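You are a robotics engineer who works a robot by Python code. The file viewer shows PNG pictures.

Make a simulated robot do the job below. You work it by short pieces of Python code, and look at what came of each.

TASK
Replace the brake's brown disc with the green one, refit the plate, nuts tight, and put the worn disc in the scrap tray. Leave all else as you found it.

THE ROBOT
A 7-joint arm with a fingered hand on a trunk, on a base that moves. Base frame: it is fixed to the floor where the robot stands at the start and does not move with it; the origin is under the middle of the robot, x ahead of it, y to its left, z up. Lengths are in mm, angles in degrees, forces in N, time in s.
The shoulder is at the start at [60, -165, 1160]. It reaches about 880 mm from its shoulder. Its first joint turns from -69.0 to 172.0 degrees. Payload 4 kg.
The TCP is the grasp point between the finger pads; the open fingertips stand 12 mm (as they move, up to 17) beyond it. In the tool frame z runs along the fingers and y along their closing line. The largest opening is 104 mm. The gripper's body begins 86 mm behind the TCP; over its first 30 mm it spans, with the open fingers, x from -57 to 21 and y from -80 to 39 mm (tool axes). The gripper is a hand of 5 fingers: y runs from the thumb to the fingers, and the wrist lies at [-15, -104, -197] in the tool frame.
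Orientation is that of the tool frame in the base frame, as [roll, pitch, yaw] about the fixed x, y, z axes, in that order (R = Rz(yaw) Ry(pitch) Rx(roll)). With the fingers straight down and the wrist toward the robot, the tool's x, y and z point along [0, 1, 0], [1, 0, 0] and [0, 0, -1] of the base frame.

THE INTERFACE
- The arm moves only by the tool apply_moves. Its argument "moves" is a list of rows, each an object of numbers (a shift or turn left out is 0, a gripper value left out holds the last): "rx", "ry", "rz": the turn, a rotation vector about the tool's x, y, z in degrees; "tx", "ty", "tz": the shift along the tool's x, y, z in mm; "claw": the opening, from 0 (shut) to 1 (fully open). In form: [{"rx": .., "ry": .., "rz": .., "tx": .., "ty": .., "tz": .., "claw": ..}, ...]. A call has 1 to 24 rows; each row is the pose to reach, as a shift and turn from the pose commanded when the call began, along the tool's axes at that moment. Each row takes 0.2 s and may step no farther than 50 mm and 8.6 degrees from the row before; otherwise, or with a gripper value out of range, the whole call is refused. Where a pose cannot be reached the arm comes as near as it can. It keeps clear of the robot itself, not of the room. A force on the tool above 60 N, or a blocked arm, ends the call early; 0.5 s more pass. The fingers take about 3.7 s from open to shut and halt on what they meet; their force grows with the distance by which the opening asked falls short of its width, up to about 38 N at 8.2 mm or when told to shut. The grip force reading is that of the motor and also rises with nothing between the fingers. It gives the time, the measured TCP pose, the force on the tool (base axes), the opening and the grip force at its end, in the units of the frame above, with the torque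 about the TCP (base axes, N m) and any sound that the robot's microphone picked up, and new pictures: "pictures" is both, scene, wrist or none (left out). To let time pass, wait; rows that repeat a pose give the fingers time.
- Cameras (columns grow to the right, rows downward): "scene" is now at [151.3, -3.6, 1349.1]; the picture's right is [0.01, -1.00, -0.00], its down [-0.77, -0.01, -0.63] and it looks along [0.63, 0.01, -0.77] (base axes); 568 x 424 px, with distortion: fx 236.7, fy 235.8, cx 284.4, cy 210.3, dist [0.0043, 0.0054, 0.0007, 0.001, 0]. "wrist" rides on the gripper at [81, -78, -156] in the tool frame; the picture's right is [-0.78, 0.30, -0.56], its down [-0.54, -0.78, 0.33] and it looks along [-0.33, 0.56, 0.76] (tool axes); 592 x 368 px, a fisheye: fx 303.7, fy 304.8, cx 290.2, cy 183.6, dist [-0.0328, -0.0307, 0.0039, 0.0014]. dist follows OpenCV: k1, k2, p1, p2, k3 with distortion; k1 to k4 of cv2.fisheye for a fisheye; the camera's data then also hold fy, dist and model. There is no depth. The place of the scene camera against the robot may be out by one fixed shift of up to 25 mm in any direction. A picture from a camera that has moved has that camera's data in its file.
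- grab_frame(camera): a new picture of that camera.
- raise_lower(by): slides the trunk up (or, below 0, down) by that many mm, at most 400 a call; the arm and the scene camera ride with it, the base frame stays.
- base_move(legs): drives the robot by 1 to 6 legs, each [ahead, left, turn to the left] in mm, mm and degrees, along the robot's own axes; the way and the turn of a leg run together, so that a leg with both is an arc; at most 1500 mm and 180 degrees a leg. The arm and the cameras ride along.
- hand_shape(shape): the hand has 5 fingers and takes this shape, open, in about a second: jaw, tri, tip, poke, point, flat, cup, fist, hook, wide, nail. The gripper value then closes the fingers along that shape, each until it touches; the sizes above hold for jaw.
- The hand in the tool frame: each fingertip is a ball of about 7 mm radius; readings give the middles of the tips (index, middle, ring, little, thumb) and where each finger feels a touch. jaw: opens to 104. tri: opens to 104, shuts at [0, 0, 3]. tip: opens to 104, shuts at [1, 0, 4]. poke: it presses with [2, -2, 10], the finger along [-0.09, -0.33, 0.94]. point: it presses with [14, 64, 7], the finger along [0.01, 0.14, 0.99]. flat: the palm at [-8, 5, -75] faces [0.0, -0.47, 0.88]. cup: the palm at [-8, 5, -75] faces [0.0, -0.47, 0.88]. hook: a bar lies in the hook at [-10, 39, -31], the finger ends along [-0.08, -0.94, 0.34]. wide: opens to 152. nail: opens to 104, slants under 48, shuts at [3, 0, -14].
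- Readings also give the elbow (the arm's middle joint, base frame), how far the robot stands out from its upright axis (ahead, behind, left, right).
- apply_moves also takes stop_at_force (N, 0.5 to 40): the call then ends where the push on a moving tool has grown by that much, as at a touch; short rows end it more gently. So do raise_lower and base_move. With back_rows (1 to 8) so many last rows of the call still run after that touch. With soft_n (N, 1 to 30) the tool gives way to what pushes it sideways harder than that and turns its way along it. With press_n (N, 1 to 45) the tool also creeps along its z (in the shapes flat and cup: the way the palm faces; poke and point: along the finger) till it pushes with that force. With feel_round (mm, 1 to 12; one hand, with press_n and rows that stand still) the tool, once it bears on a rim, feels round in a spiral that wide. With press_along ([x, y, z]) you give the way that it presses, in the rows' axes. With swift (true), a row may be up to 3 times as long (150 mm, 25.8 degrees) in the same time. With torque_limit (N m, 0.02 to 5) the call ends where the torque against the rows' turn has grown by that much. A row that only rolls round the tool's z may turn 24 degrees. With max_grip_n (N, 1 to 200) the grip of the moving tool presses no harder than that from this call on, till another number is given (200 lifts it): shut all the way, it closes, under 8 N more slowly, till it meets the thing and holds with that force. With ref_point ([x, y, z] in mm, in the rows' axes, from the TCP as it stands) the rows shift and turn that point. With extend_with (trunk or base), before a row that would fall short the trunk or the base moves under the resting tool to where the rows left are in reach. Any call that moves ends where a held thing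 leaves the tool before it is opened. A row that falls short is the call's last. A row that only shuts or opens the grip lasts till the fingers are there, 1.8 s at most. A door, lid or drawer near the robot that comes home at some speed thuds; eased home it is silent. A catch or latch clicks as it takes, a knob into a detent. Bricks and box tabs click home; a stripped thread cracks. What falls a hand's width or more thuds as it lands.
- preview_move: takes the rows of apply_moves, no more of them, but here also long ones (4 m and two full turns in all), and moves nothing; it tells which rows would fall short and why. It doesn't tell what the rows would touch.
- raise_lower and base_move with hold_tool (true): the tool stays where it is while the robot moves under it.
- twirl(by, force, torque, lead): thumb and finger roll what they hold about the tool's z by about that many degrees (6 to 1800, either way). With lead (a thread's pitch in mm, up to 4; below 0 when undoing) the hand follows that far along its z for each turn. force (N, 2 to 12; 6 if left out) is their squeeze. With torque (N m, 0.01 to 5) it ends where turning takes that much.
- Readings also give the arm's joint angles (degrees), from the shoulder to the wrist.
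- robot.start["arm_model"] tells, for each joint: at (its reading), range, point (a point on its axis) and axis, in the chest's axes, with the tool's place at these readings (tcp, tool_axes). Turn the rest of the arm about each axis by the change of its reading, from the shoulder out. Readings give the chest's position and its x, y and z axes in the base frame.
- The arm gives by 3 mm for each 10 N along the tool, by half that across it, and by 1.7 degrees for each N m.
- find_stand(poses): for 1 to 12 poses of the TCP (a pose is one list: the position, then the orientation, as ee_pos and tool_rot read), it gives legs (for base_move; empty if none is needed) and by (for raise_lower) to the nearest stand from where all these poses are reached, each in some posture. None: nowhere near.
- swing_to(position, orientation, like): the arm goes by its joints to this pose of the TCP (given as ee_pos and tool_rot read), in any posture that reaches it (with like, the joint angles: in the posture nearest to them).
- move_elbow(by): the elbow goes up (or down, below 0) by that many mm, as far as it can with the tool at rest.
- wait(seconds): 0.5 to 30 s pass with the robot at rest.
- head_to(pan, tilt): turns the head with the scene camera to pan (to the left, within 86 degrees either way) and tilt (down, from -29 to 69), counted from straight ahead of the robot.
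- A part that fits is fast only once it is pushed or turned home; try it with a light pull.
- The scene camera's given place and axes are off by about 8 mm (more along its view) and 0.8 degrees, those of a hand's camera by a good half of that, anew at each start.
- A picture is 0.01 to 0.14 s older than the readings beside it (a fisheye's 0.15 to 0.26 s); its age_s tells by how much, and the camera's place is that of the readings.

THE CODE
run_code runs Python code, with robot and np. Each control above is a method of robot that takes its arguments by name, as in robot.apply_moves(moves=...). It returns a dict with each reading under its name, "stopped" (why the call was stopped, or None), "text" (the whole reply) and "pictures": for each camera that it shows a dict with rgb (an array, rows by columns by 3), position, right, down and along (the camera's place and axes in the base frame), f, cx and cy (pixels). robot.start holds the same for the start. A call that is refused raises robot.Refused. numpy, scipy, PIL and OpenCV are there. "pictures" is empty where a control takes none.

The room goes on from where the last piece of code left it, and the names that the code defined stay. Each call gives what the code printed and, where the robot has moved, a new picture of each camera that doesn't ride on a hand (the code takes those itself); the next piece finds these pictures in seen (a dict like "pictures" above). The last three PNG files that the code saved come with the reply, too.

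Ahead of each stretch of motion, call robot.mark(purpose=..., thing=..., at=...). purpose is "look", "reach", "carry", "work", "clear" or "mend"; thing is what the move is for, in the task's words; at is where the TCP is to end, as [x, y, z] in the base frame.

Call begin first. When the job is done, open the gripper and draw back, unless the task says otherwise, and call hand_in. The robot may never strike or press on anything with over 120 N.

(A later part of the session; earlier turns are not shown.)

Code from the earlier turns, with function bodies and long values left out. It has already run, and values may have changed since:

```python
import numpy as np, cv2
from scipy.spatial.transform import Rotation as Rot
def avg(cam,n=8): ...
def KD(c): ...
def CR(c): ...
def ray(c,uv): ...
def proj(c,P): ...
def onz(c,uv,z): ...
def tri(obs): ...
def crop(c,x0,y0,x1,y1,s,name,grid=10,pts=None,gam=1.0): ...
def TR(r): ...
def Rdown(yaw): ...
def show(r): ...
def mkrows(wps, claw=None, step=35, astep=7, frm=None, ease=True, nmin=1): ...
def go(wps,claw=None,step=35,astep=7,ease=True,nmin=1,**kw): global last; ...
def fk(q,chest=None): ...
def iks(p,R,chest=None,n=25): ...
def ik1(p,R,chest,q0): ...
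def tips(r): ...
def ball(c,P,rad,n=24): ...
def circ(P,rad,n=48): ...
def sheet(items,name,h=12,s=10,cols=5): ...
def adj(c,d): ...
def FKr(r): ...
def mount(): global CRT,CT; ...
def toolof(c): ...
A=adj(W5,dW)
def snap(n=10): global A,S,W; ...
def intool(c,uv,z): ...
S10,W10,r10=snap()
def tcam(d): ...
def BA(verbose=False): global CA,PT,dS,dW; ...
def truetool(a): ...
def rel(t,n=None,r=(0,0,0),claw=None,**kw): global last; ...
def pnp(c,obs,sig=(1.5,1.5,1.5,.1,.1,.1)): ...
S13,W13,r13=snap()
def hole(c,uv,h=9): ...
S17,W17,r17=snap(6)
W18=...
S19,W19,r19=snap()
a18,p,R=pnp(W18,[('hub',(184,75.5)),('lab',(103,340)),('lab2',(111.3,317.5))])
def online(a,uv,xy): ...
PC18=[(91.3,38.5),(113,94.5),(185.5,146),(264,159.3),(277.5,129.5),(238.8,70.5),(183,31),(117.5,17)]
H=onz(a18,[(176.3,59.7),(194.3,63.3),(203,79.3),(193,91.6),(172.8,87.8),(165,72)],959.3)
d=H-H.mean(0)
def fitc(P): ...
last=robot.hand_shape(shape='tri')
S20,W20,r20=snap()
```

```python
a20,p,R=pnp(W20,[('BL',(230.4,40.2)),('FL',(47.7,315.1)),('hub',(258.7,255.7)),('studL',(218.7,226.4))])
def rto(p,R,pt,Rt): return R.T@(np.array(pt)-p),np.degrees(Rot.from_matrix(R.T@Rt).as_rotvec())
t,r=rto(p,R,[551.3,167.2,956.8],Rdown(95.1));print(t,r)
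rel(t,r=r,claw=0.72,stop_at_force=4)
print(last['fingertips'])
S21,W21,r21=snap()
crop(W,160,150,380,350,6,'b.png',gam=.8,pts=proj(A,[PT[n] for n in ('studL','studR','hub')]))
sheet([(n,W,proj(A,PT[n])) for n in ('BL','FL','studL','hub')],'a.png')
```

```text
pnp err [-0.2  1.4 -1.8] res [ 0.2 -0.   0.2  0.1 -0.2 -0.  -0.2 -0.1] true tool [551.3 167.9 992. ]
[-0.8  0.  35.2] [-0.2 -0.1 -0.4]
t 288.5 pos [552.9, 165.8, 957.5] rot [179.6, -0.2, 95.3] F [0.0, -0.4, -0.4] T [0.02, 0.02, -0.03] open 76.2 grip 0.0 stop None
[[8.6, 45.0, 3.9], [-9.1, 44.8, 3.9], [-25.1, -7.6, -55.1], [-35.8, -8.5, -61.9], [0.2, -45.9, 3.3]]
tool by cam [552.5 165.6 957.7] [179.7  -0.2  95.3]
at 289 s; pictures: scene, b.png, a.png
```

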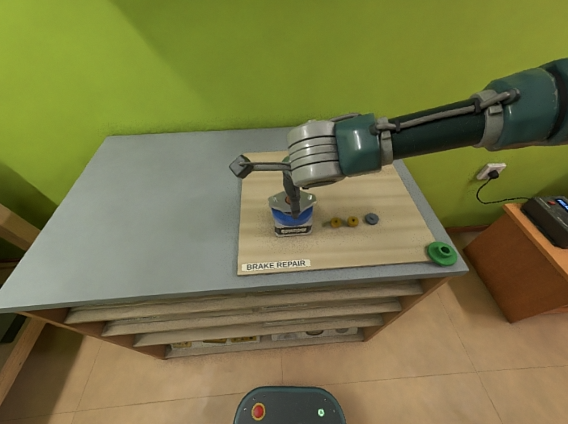

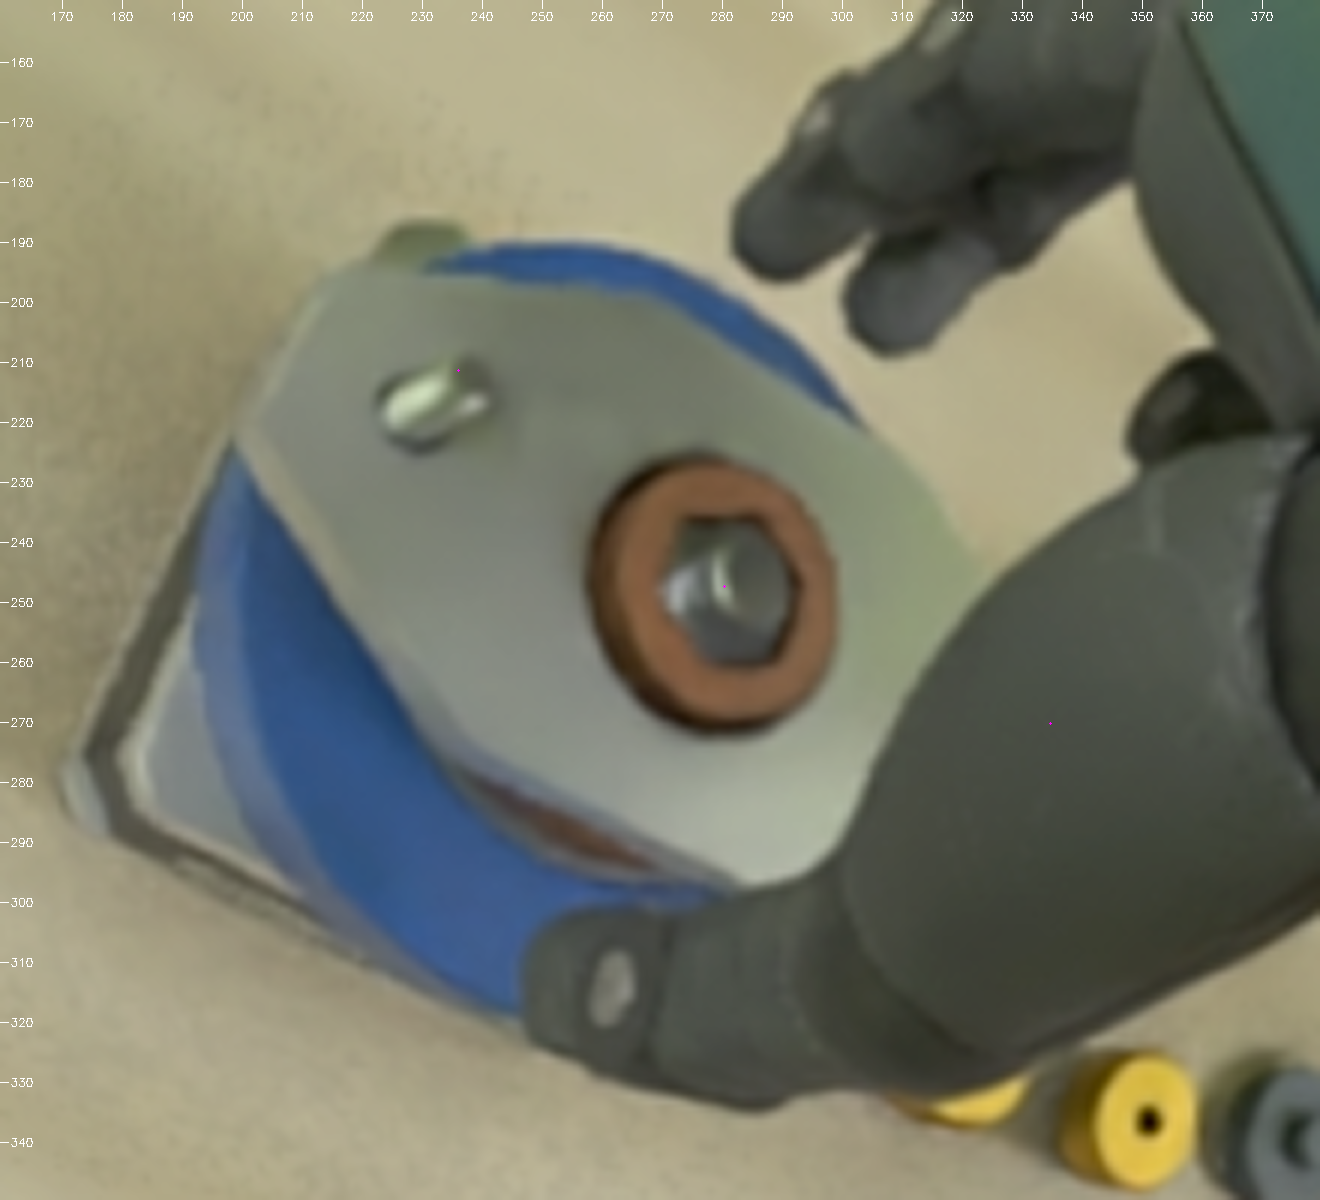

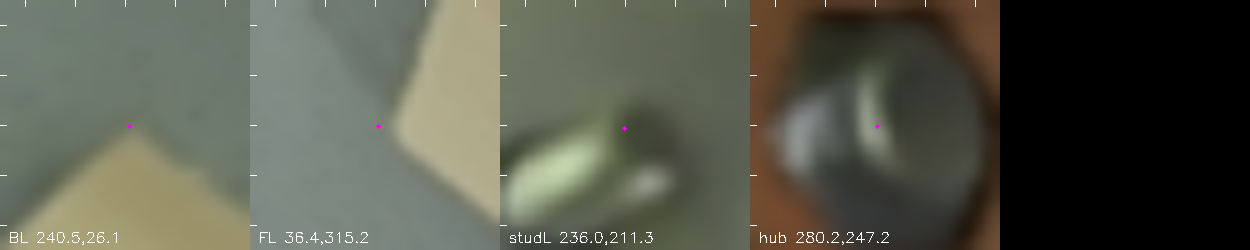

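```python
a21,p,R=pnp(W21,[('BL',(240.8,25.9)),('FL',(37.5,316.3)),('hub',(281.8,248.3)),('studL',(237.8,212.3))])
last=robot.apply_moves(moves=[dict(ty=-0.7,claw=0.42)]*2,max_grip_n=15);print(last['text'])
S22,W22,r22=snap()
crop(W,160,150,380,350,6,'b.png',gam=.8)
```

```text
pnp err [ 0.3  1.2 -0.4] res [ 0.2  0.3 -0.2  0.   0.  -0.2 -0.1  0.1] true tool [552.6 166.7 957.3]
time_s: 290.2
ee_pos: [552.2, 165.6, 959.1]
tool_rot: [179.6, -0.2, 95.3]
contact_force: [0.5, 0.3, 1.9]
wrist_torque: [0.02, 0.0, -0.03]
opening: 49.1
grasp_force: 15.0
shape: tri
fingertips: [[8.1, 31.3, 3.4], [-8.0, 30.8, 3.8], [-25.1, -6.5, -62.6], [-36.4, -7.7, -67.7], [-0.2, -34.0, 3.5]]
touch: [[7.9, 27.4, 4.5], [-8.4, 26.8, 3.9], -, -, [0.2, -29.2, 3.5]]
joint angles: [110.9, 30.9, -114.6, 120.3, 59.0, -67.0, 94.0]
elbow: [393.9, -157.7, 1263.6]
joints allow a turn about the tool's z of: [130.0, -230.0]
trunk travel left (down, up): [-659.0, 251.0]
robot x, y, heading: [49.1, 172.5, -0.3]
stands out: [570.0, 240.0, 240.0, 399.0]
chest position: [52.8, 168.7, 1164.6]
chest axes: [[1.0, -0.0023, -0.0026], [0.0023, 1.0, 0.0019], [0.0026, -0.0019, 1.0]]
head pan, tilt: [0.8, 50.5]
tool by cam [552.  165.8 958.7] [179.7  -0.2  95.2]
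at 290 s; pictures: scene, b.png
```

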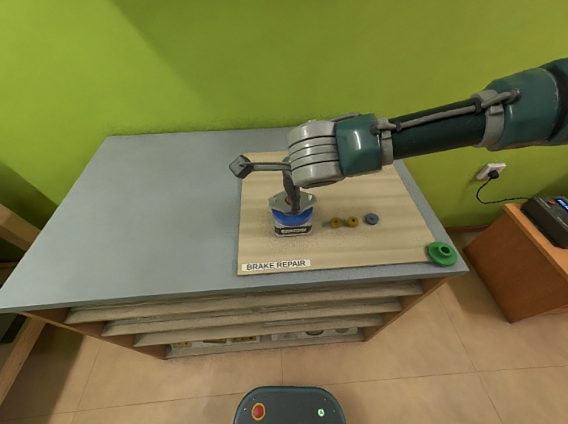

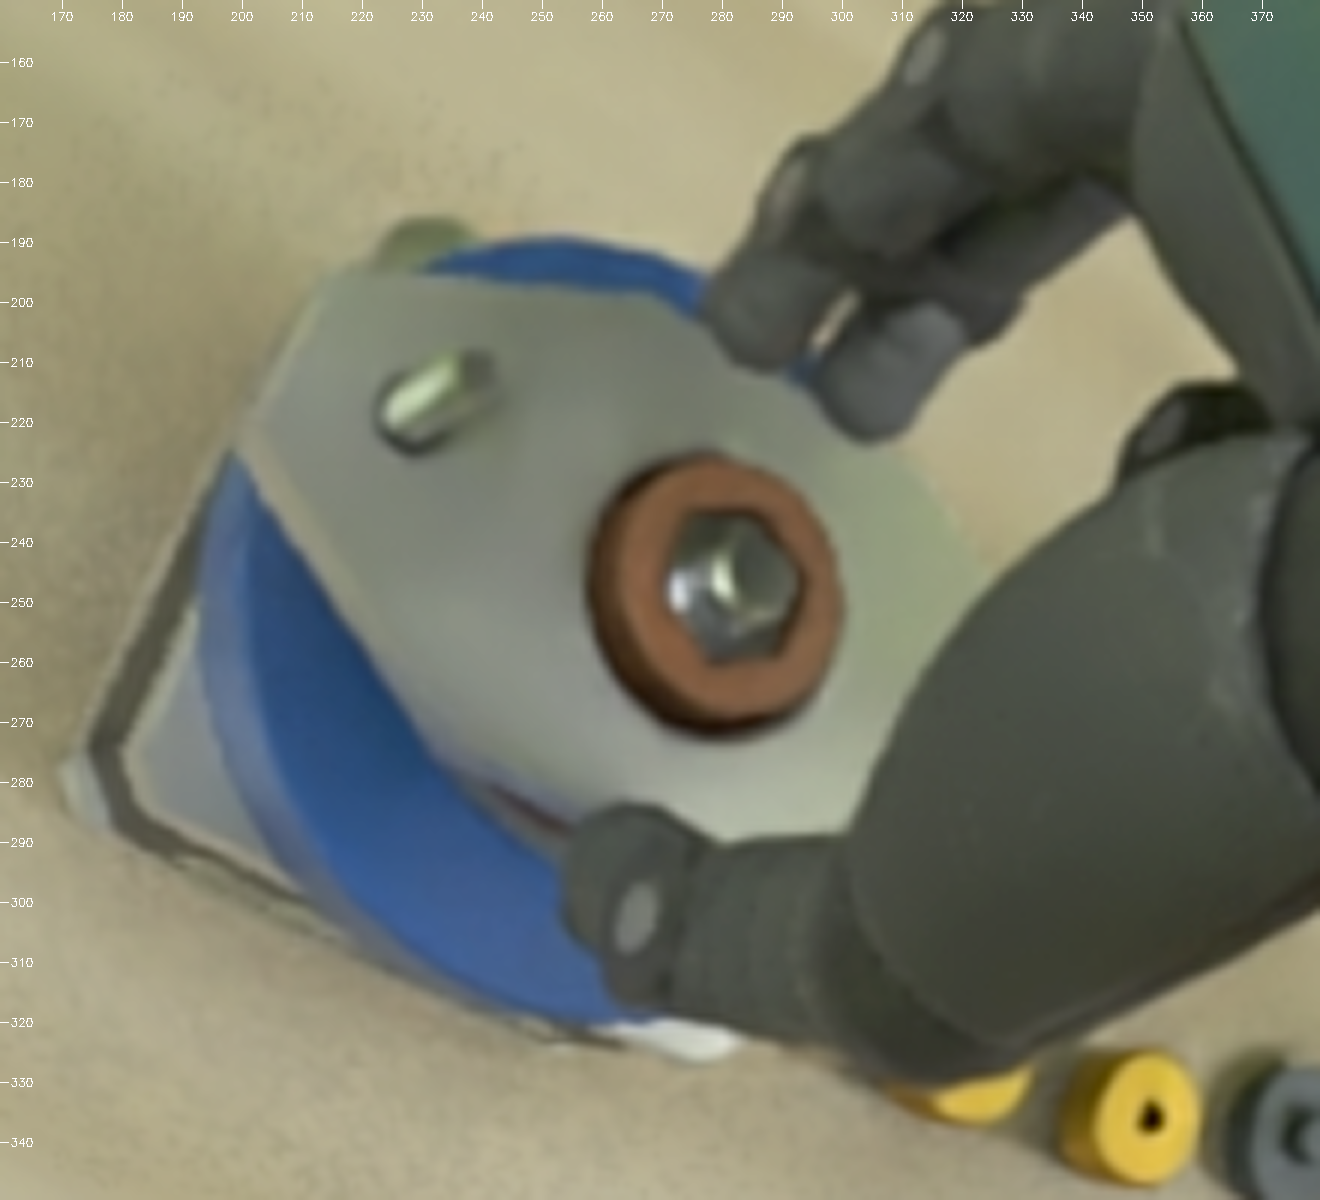

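```python
robot.mark(purpose='carry',thing='plate',at=[655,40,883])
last=robot.apply_moves(moves=[dict(tz=-z) for z in (3,7,11,15,19,23,28,33,38)],stop_at_force=7);print(last['text'])
S23,W23,r23=snap()
crop(W,160,150,380,350,6,'b.png',gam=.8)
crop(S,250,150,340,240,10,'c.png',gam=.7)
```

```text
time_s: 291.8
ee_pos: [550.6, 165.8, 983.7]
tool_rot: [179.6, -0.1, 95.3]
contact_force: [-0.4, -0.1, 0.2]
wrist_torque: [0.0, 0.01, -0.01]
opening: 42.5
grasp_force: 0.1
shape: tri
fingertips: [[8.3, 29.2, 3.6], [-8.5, 29.0, 4.2], [-24.9, -7.0, -58.9], [-36.5, -7.9, -65.7], [-0.2, -28.6, 2.4]]
joint angles: [113.3, 31.5, -112.5, 120.4, 62.9, -68.2, 91.6]
elbow: [386.2, -158.0, 1278.4]
joints allow a turn about the tool's z of: [130.0, -230.0]
trunk travel left (down, up): [-659.0, 251.0]
robot x, y, heading: [49.0, 172.5, -0.3]
stands out: [567.0, 240.0, 240.0, 402.0]
chest position: [52.4, 168.7, 1164.6]
chest axes: [[1.0, -0.0024, -0.0024], [0.0024, 1.0, 0.0019], [0.0023, -0.0019, 1.0]]
head pan, tilt: [0.8, 50.5]
stopped in row 7: the held thing left the tool; the commanded pose is now the measured one
tool by cam [551.7 165.5 984.4] [179.5  -0.1  95.3]
at 292 s; pictures: scene, b.png, c.png
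```

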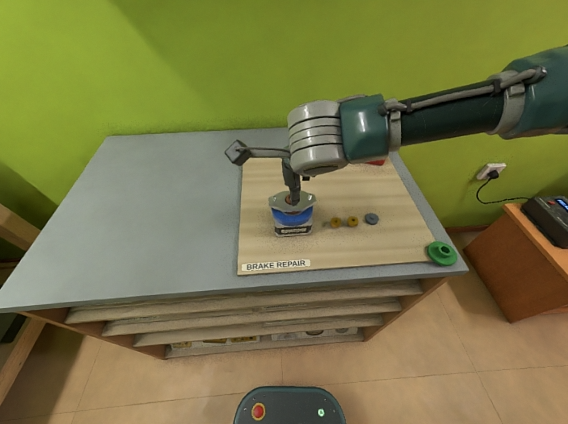

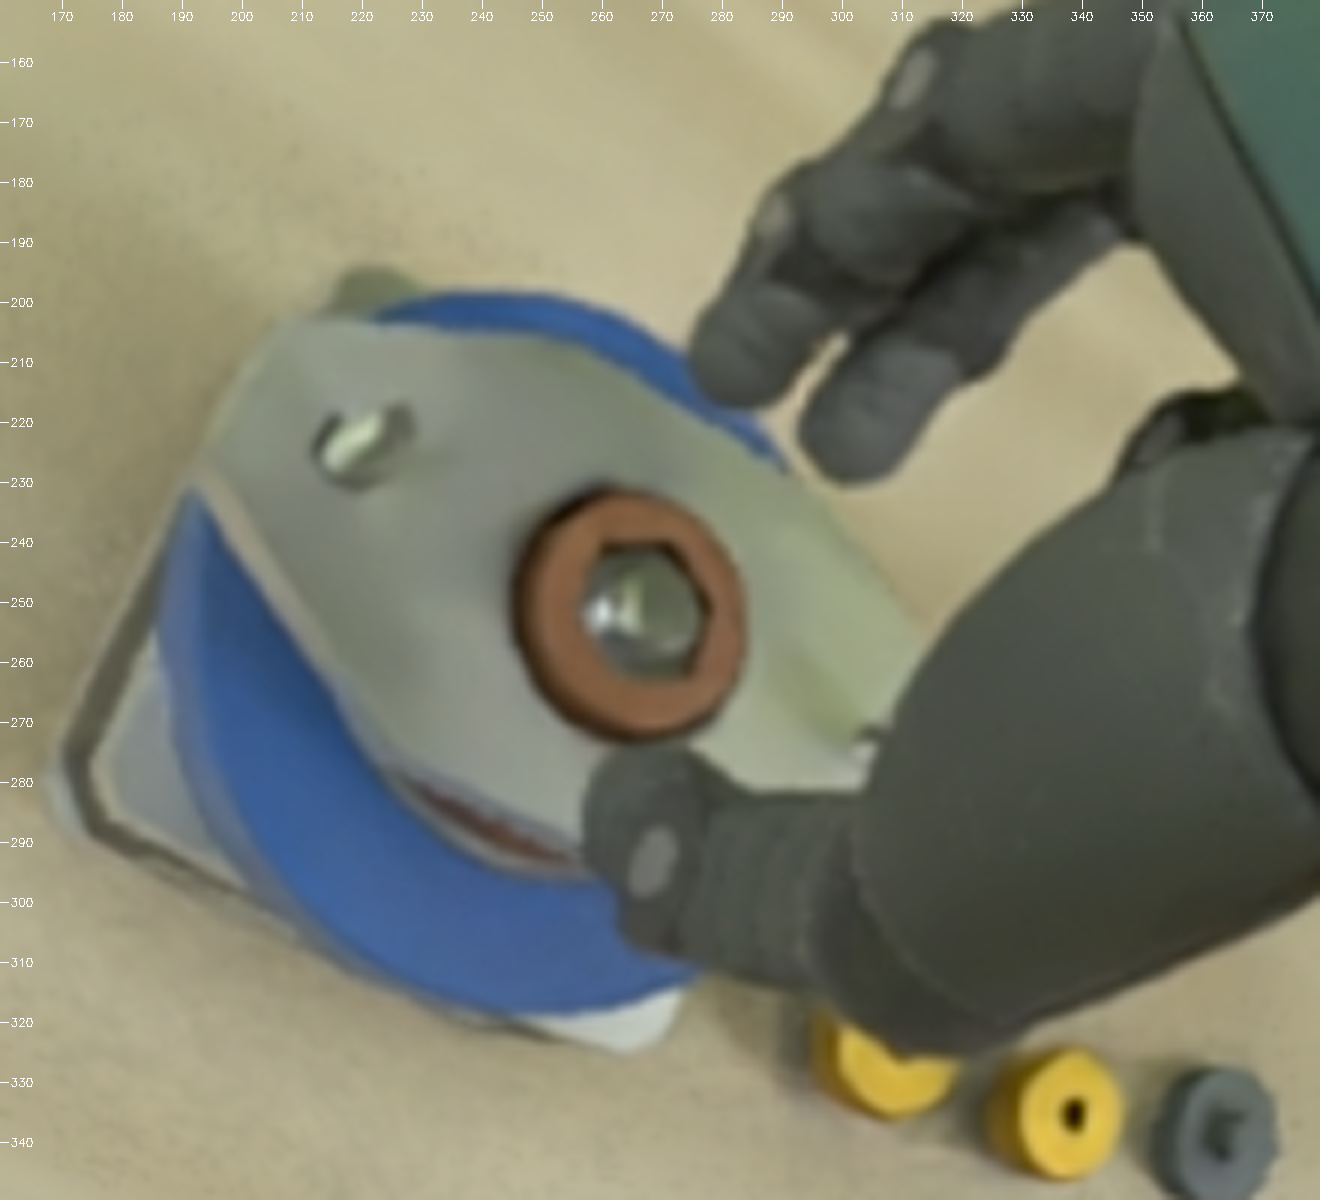

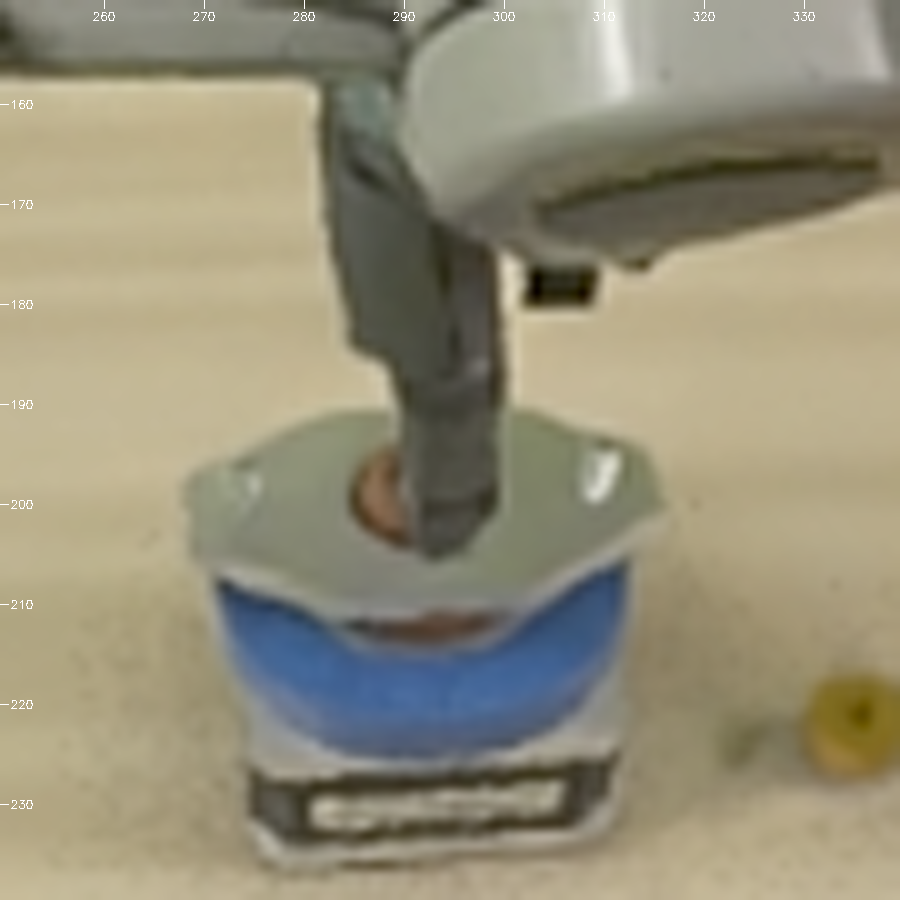

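```python
robot.mark(purpose='mend',thing='plate',at=[552,167,954])
last=robot.apply_moves(moves=[dict(tz=z,tx=0.8*z/30,ry=0.3*z/30,claw=0.7) for z in (1.5,3,5,7,10,14,18,22,26,30)],stop_at_force=5);show(last)
S24,W24,r24=snap()
crop(W,160,150,380,350,6,'b.png',gam=.8)
sheet([(n,W,proj(A,PT[n])) for n in ('BL','FL','studL','hub')],'a.png')
```

```text
t 294.2 pos [551.2, 167.2, 954.8] rot [179.7, -0.2, 95.3] F [-0.1, -0.2, -0.6] T [-0.01, 0.01, 0.0] open 73.1 grip 0.1 stop None
tool by cam [551.9 166.9 954.5] [179.6  -0.2  95.2]
at 294 s; pictures: scene, b.png, a.png
```

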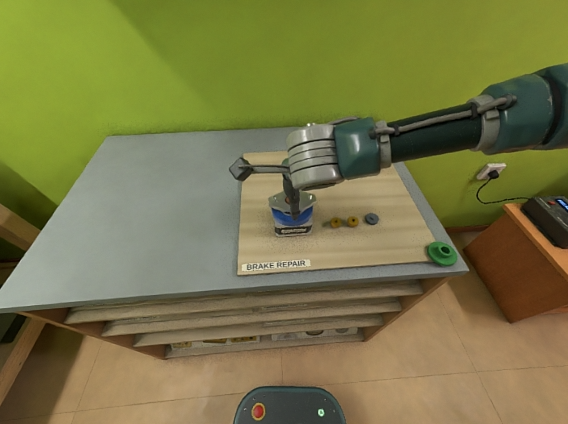

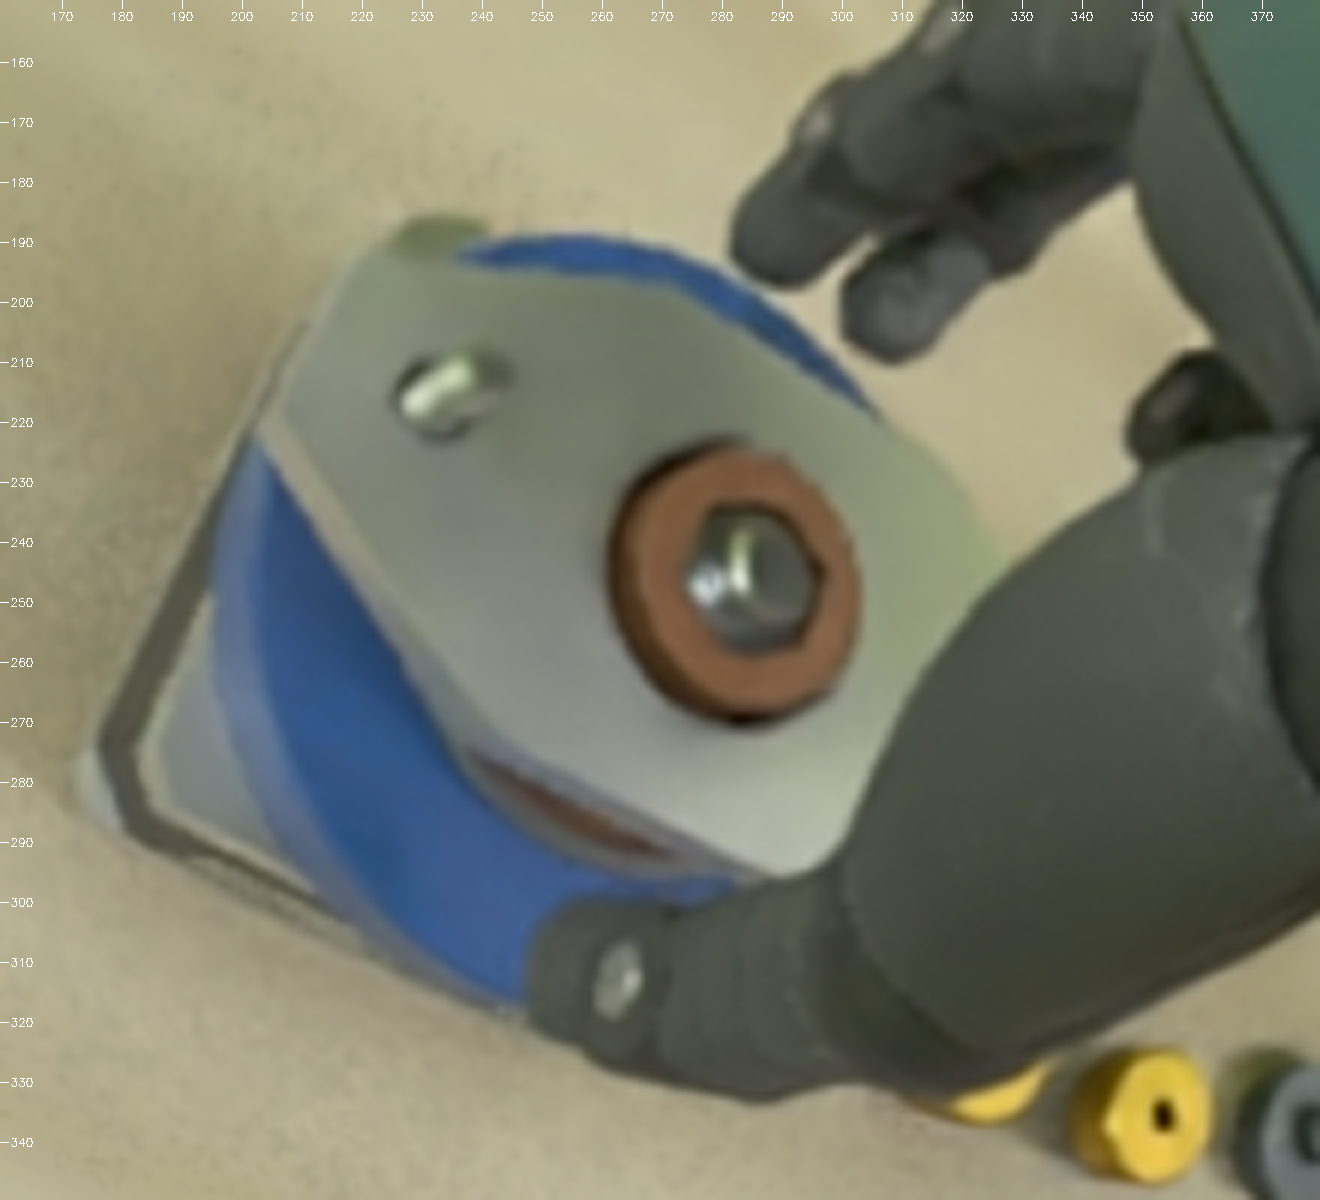

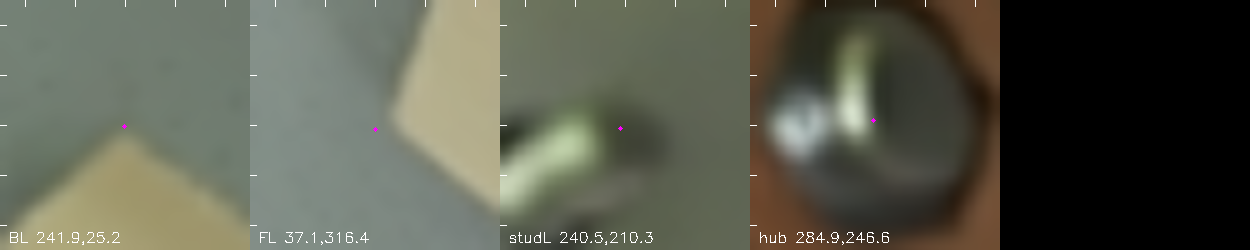

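```python
a24,p,R=pnp(W24,[('BL',(241.7,25.2)),('FL',(38.2,315.8)),('hub',(285.2,246.3)),('studL',(241.5,210.8))])
last=robot.apply_moves(moves=[dict(claw=0.42)]*2,max_grip_n=25);print(last['text'])
S25,W25,r25=snap()
robot.mark(purpose='carry',thing='plate',at=[655,40,883])
last=robot.apply_moves(moves=[dict(tz=-z) for z in (2,4,6,8)],stop_at_force=9);print(last['text'])
S26,W26,r26=snap()
crop(W25,160,150,380,350,6,'a.png',gam=.8)
crop(W,160,150,380,350,6,'b.png',gam=.8)
```

```text
pnp err [-0.6  0.8  0.9] res [ 0.4  0.2 -0.1  0.4 -0.   0.1 -0.2 -0.4] true tool [551.1 167.5 955.4]
time_s: 295.7
ee_pos: [551.5, 167.2, 955.0]
tool_rot: [179.6, -0.1, 95.3]
contact_force: [1.4, 0.3, -0.7]
mean force: [0.35, -0.18, -0.03]
wrist_torque: [0.02, -0.01, 0.01]
opening: 45.9
grasp_force: 16.5
shape: tri
fingertips: [[9.6, 31.0, 4.0], [-8.4, 31.0, 4.1], [-25.2, -6.9, -62.1], [-37.0, -7.9, -68.2], [-0.1, -34.7, 3.2]]
touch: [[8.6, 27.0, 4.6], [-8.4, 27.0, 4.6], -, -, [0.3, -29.4, 3.5]]
joint angles: [109.7, 31.0, -114.0, 120.4, 58.1, -67.7, 94.0]
elbow: [394.4, -155.0, 1259.2]
joints allow a turn about the tool's z of: [100.0, -230.0]
trunk travel left (down, up): [-659.0, 251.0]
robot x, y, heading: [49.1, 172.5, -0.3]
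stands out: [569.0, 240.0, 240.0, 400.0]
chest position: [53.1, 168.7, 1164.6]
chest axes: [[1.0, -0.0023, -0.0029], [0.0023, 1.0, 0.0019], [0.0029, -0.0019, 1.0]]
head pan, tilt: [0.8, 50.5]
tool by cam [552.1 166.9 954.6] [179.6  -0.2  95.2]
time_s: 297.0
ee_pos: [550.7, 167.2, 961.8]
tool_rot: [179.6, -0.1, 95.2]
contact_force: [0.8, -0.2, -1.2]
wrist_torque: [-0.04, -0.01, -0.04]
opening: 46.1
grasp_force: 16.4
shape: tri
fingertips: [[9.6, 31.0, 4.0], [-8.4, 31.0, 4.1], [-24.5, -3.6, -64.5], [-37.1, -5.7, -71.1], [-0.1, -34.7, 3.2]]
touch: [[8.9, 26.5, 4.2], [-8.6, 27.1, 3.9], -, -, [-0.2, -29.2, 3.5]]
joint angles: [110.4, 31.2, -113.4, 120.4, 59.2, -68.0, 93.4]
elbow: [393.3, -155.3, 1261.3]
joints allow a turn about the tool's z of: [130.0, -230.0]
trunk travel left (down, up): [-659.0, 251.0]
robot x, y, heading: [49.1, 172.5, -0.3]
stands out: [569.0, 240.0, 240.0, 400.0]
chest position: [53.1, 168.8, 1164.6]
chest axes: [[1.0, -0.0022, -0.0029], [0.0023, 1.0, 0.0018], [0.0029, -0.0018, 1.0]]
head pan, tilt: [0.8, 50.5]
tool by cam [551.2 167.8 962.7] [179.6  -0.2  95.3]
at 297 s; pictures: scene, a.png, b.png
```

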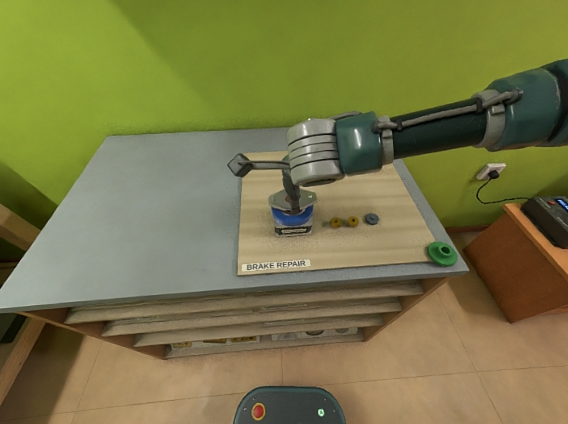

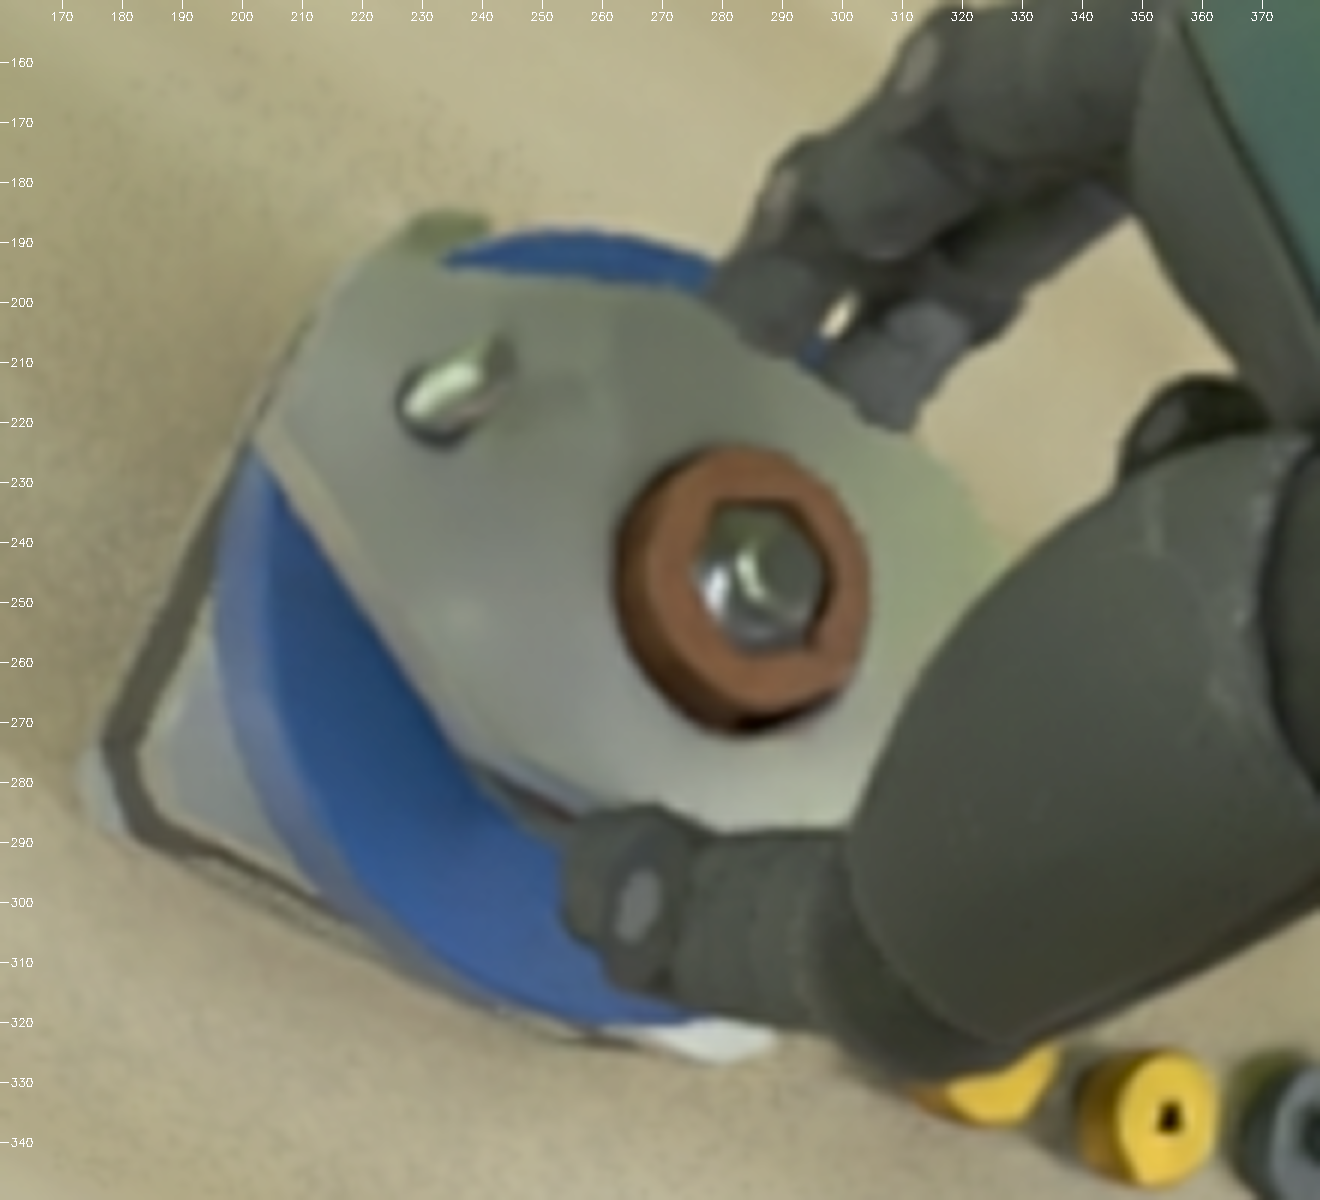

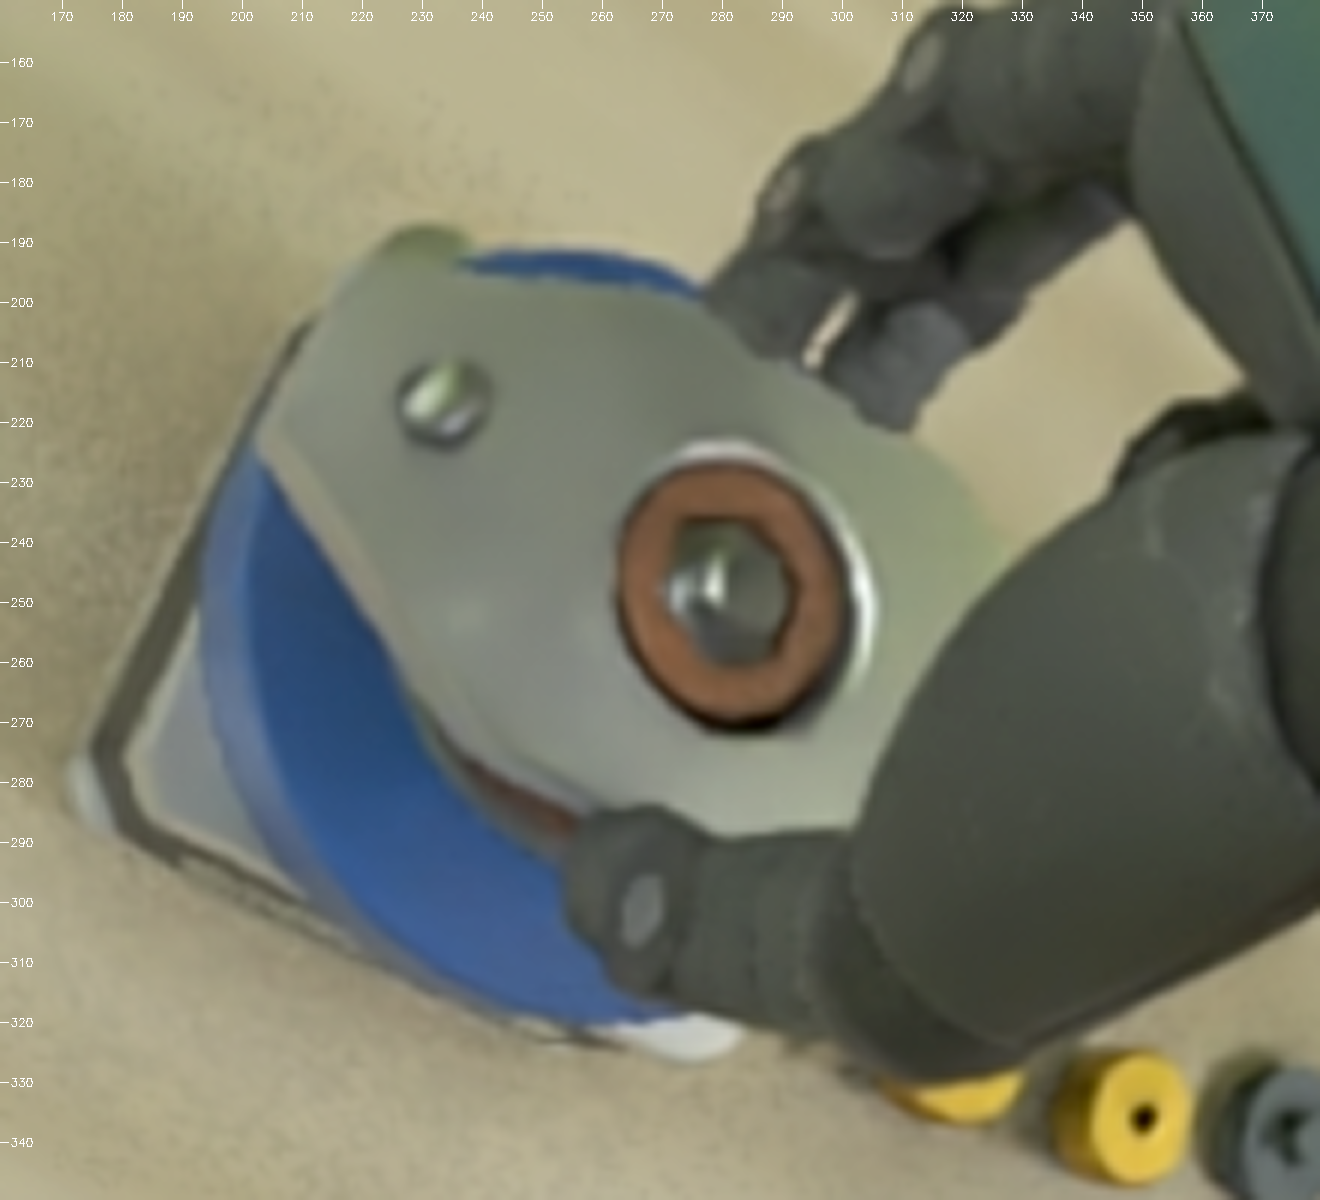

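```python
last=robot.apply_moves(moves=[dict(tz=-z) for z in (3,6,9,12,15,19,24,30)],stop_at_force=7);print(last['text'])
S27,W27,r27=snap()
crop(W,160,150,380,350,6,'b.png',gam=.8)
crop(S,250,150,340,240,10,'c.png',gam=.7)
```

```text
time_s: 299.0
ee_pos: [551.8, 167.4, 991.0]
tool_rot: [179.6, -0.2, 95.4]
contact_force: [0.1, -0.8, -1.4]
wrist_torque: [-0.01, -0.01, 0.02]
opening: 47.1
grasp_force: 16.6
shape: tri
fingertips: [[8.2, 30.7, 4.1], [-8.4, 31.0, 4.1], [-24.5, -3.6, -64.5], [-37.1, -5.7, -71.1], [-0.1, -34.7, 3.2]]
touch: [[7.8, 25.8, 4.4], [-7.7, 25.1, 4.3], -, -, [-0.4, -30.4, 3.2]]
joint angles: [114.0, 31.6, -111.8, 120.2, 64.3, -68.6, 90.7]
elbow: [383.3, -158.5, 1280.8]
joints allow a turn about the tool's z of: [130.0, -230.0]
trunk travel left (down, up): [-659.0, 251.0]
robot x, y, heading: [49.1, 172.5, -0.3]
stands out: [569.0, 240.0, 240.0, 402.0]
chest position: [52.7, 168.7, 1164.5]
chest axes: [[1.0, -0.0023, -0.0026], [0.0023, 1.0, 0.0019], [0.0026, -0.0019, 1.0]]
head pan, tilt: [0.8, 50.5]
tool by cam [551.6 167.  991.2] [179.7  -0.2  95.3]
at 299 s; pictures: scene, b.png, c.png
```

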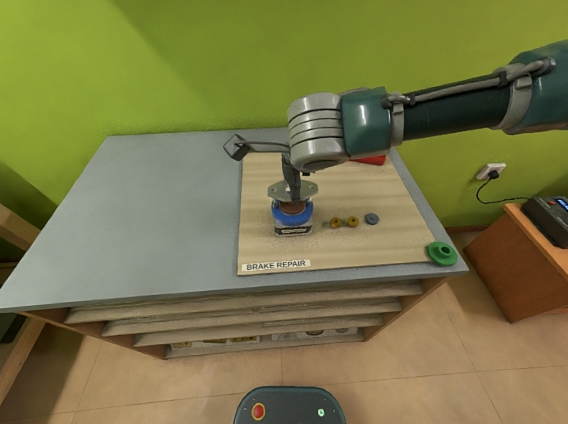

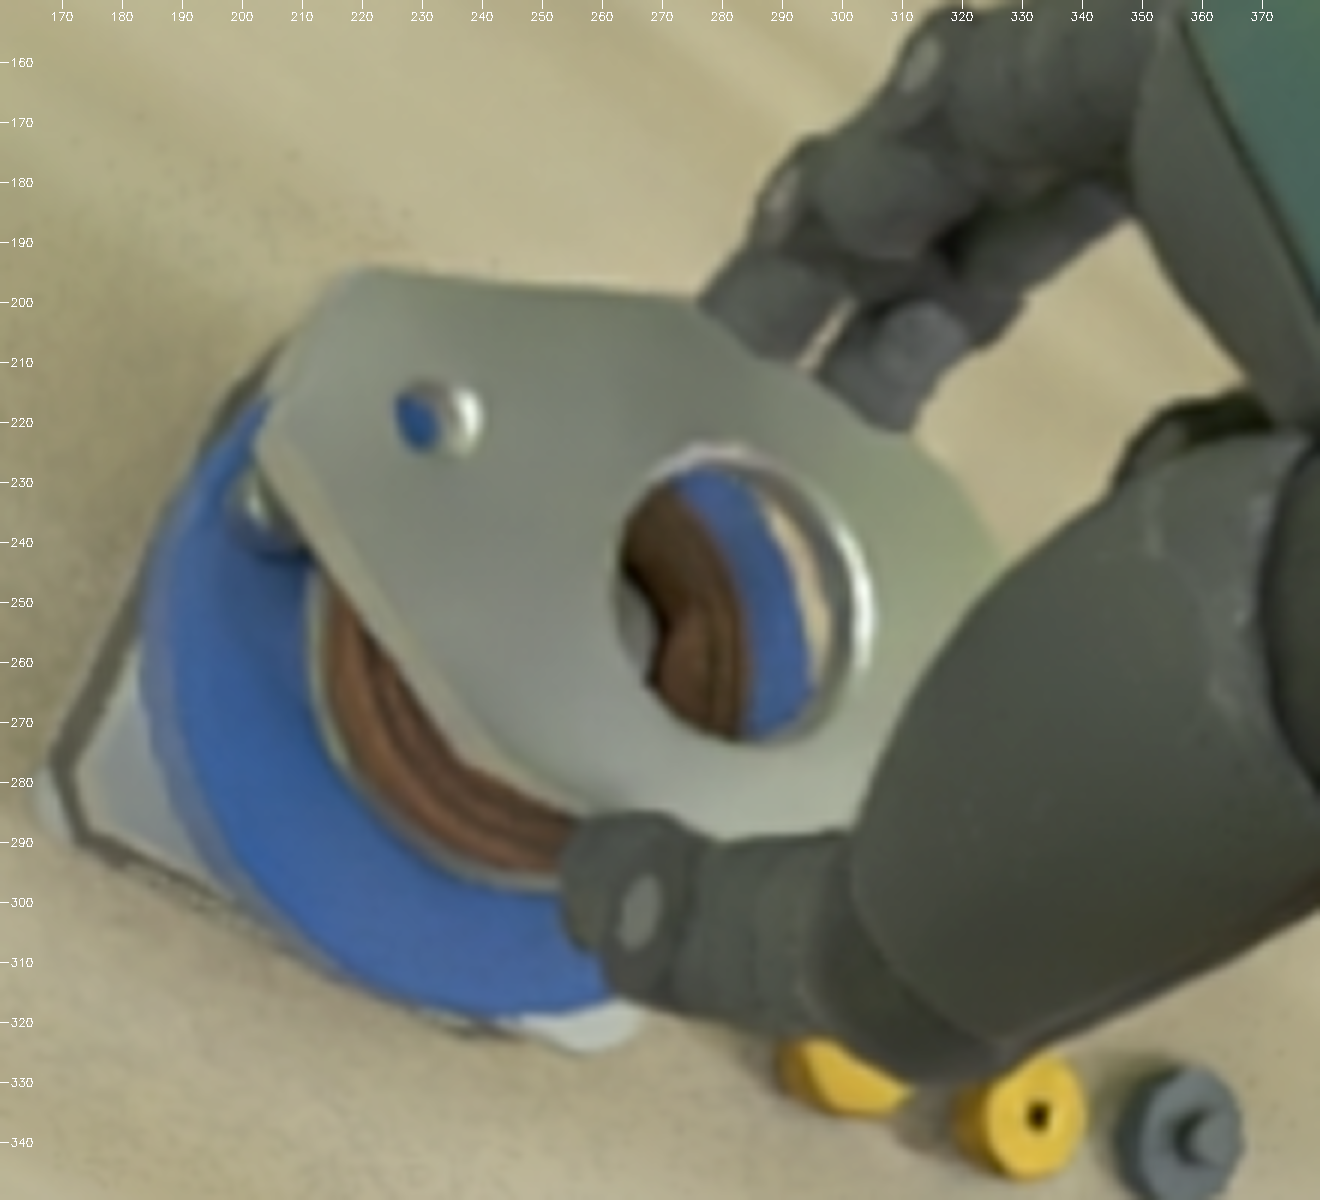

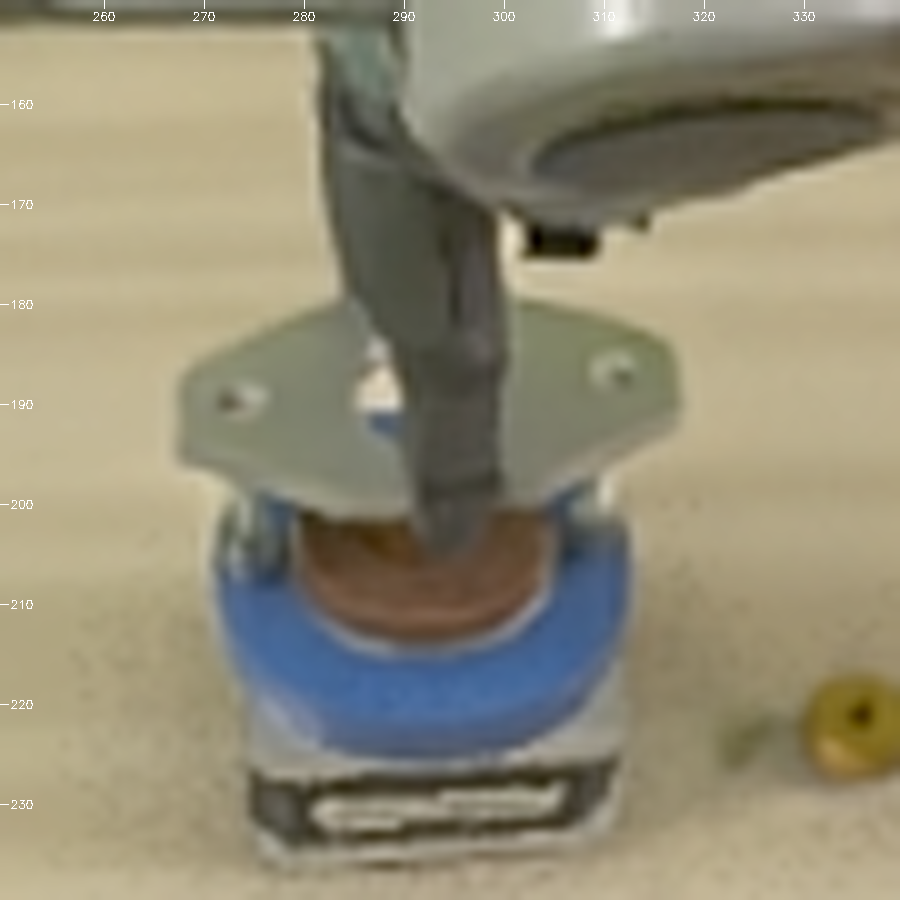

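```python
a19,p,R=pnp(W19,[('lab',(103.0,343.7)),('lab2',(111.5,319.2))])
nl=onz(a19,hole(W19,(285,248)),889.7);nr=onz(CA['W9'],hole(W10,(281,247)),889.7)
print(nl,nr,onz(a24,hole(W24,(353,335),5),889.7),onz(a20,hole(W20,(331.5,334),5),889.7))
PT['parkL']=nl;PT['parkR']=nr
m=(nl+nr)/2;yw=np.degrees(np.arctan2(*(nl-nr)[[1,0]]));print(m,yw)
print(intool(W27,(283.7,248.5),0.3),intool(W27,(232.8,219.3),0.3))
```

```text
pnp err [ 0.3  0.7 -0.3] res [-0.3 -0.2  0.3  0.2] true tool [543.7  62.2 885.2]
[541.9  61.7 889.7] [545.3  19.9 889.7] [545.1  20.7 889.7] [545.1  19.7 889.7]
[543.6  40.8 889.7] 94.65983425890111
[-1.9 -0.2  0.3] [37.1 -0.9  0.3]
at 299 s; pictures: none, as the robot has not moved
```

```python
robot.mark(purpose='carry',thing='plate',at=[543.6,42,898])
go([([549,130,998],Rdown(95)),([544,55,990],None),([543.6,42,960],None),([543.6,42,908],None)],step=18)
S28,W28,r28=snap()
crop(W,0,0,400,368,3,'w.png',grid=50,pts=proj(A,[PT[n] for n in ('lab','lab2','parkL','parkR','studL','studR','hub')]))
sheet([(n,W,proj(A,PT[n])) for n in ('lab','lab2','studR','studL','hub')],'a.png')
crop(W,40,0,260,220,6,'b.png',gam=.8)
```

```text
t 302.0 pos [542.0, 44.0, 908.5] rot [-179.7, -0.4, 94.8] F [0.0, -0.5, -0.9] T [0.0, -0.04, 0.02] open 47.1 grip 17.3 stop None
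tool by cam [543.1  44.3 908.1] [-179.9   -0.4   94.8]
at 302 s; pictures: scene, w.png, a.png, b.png
```

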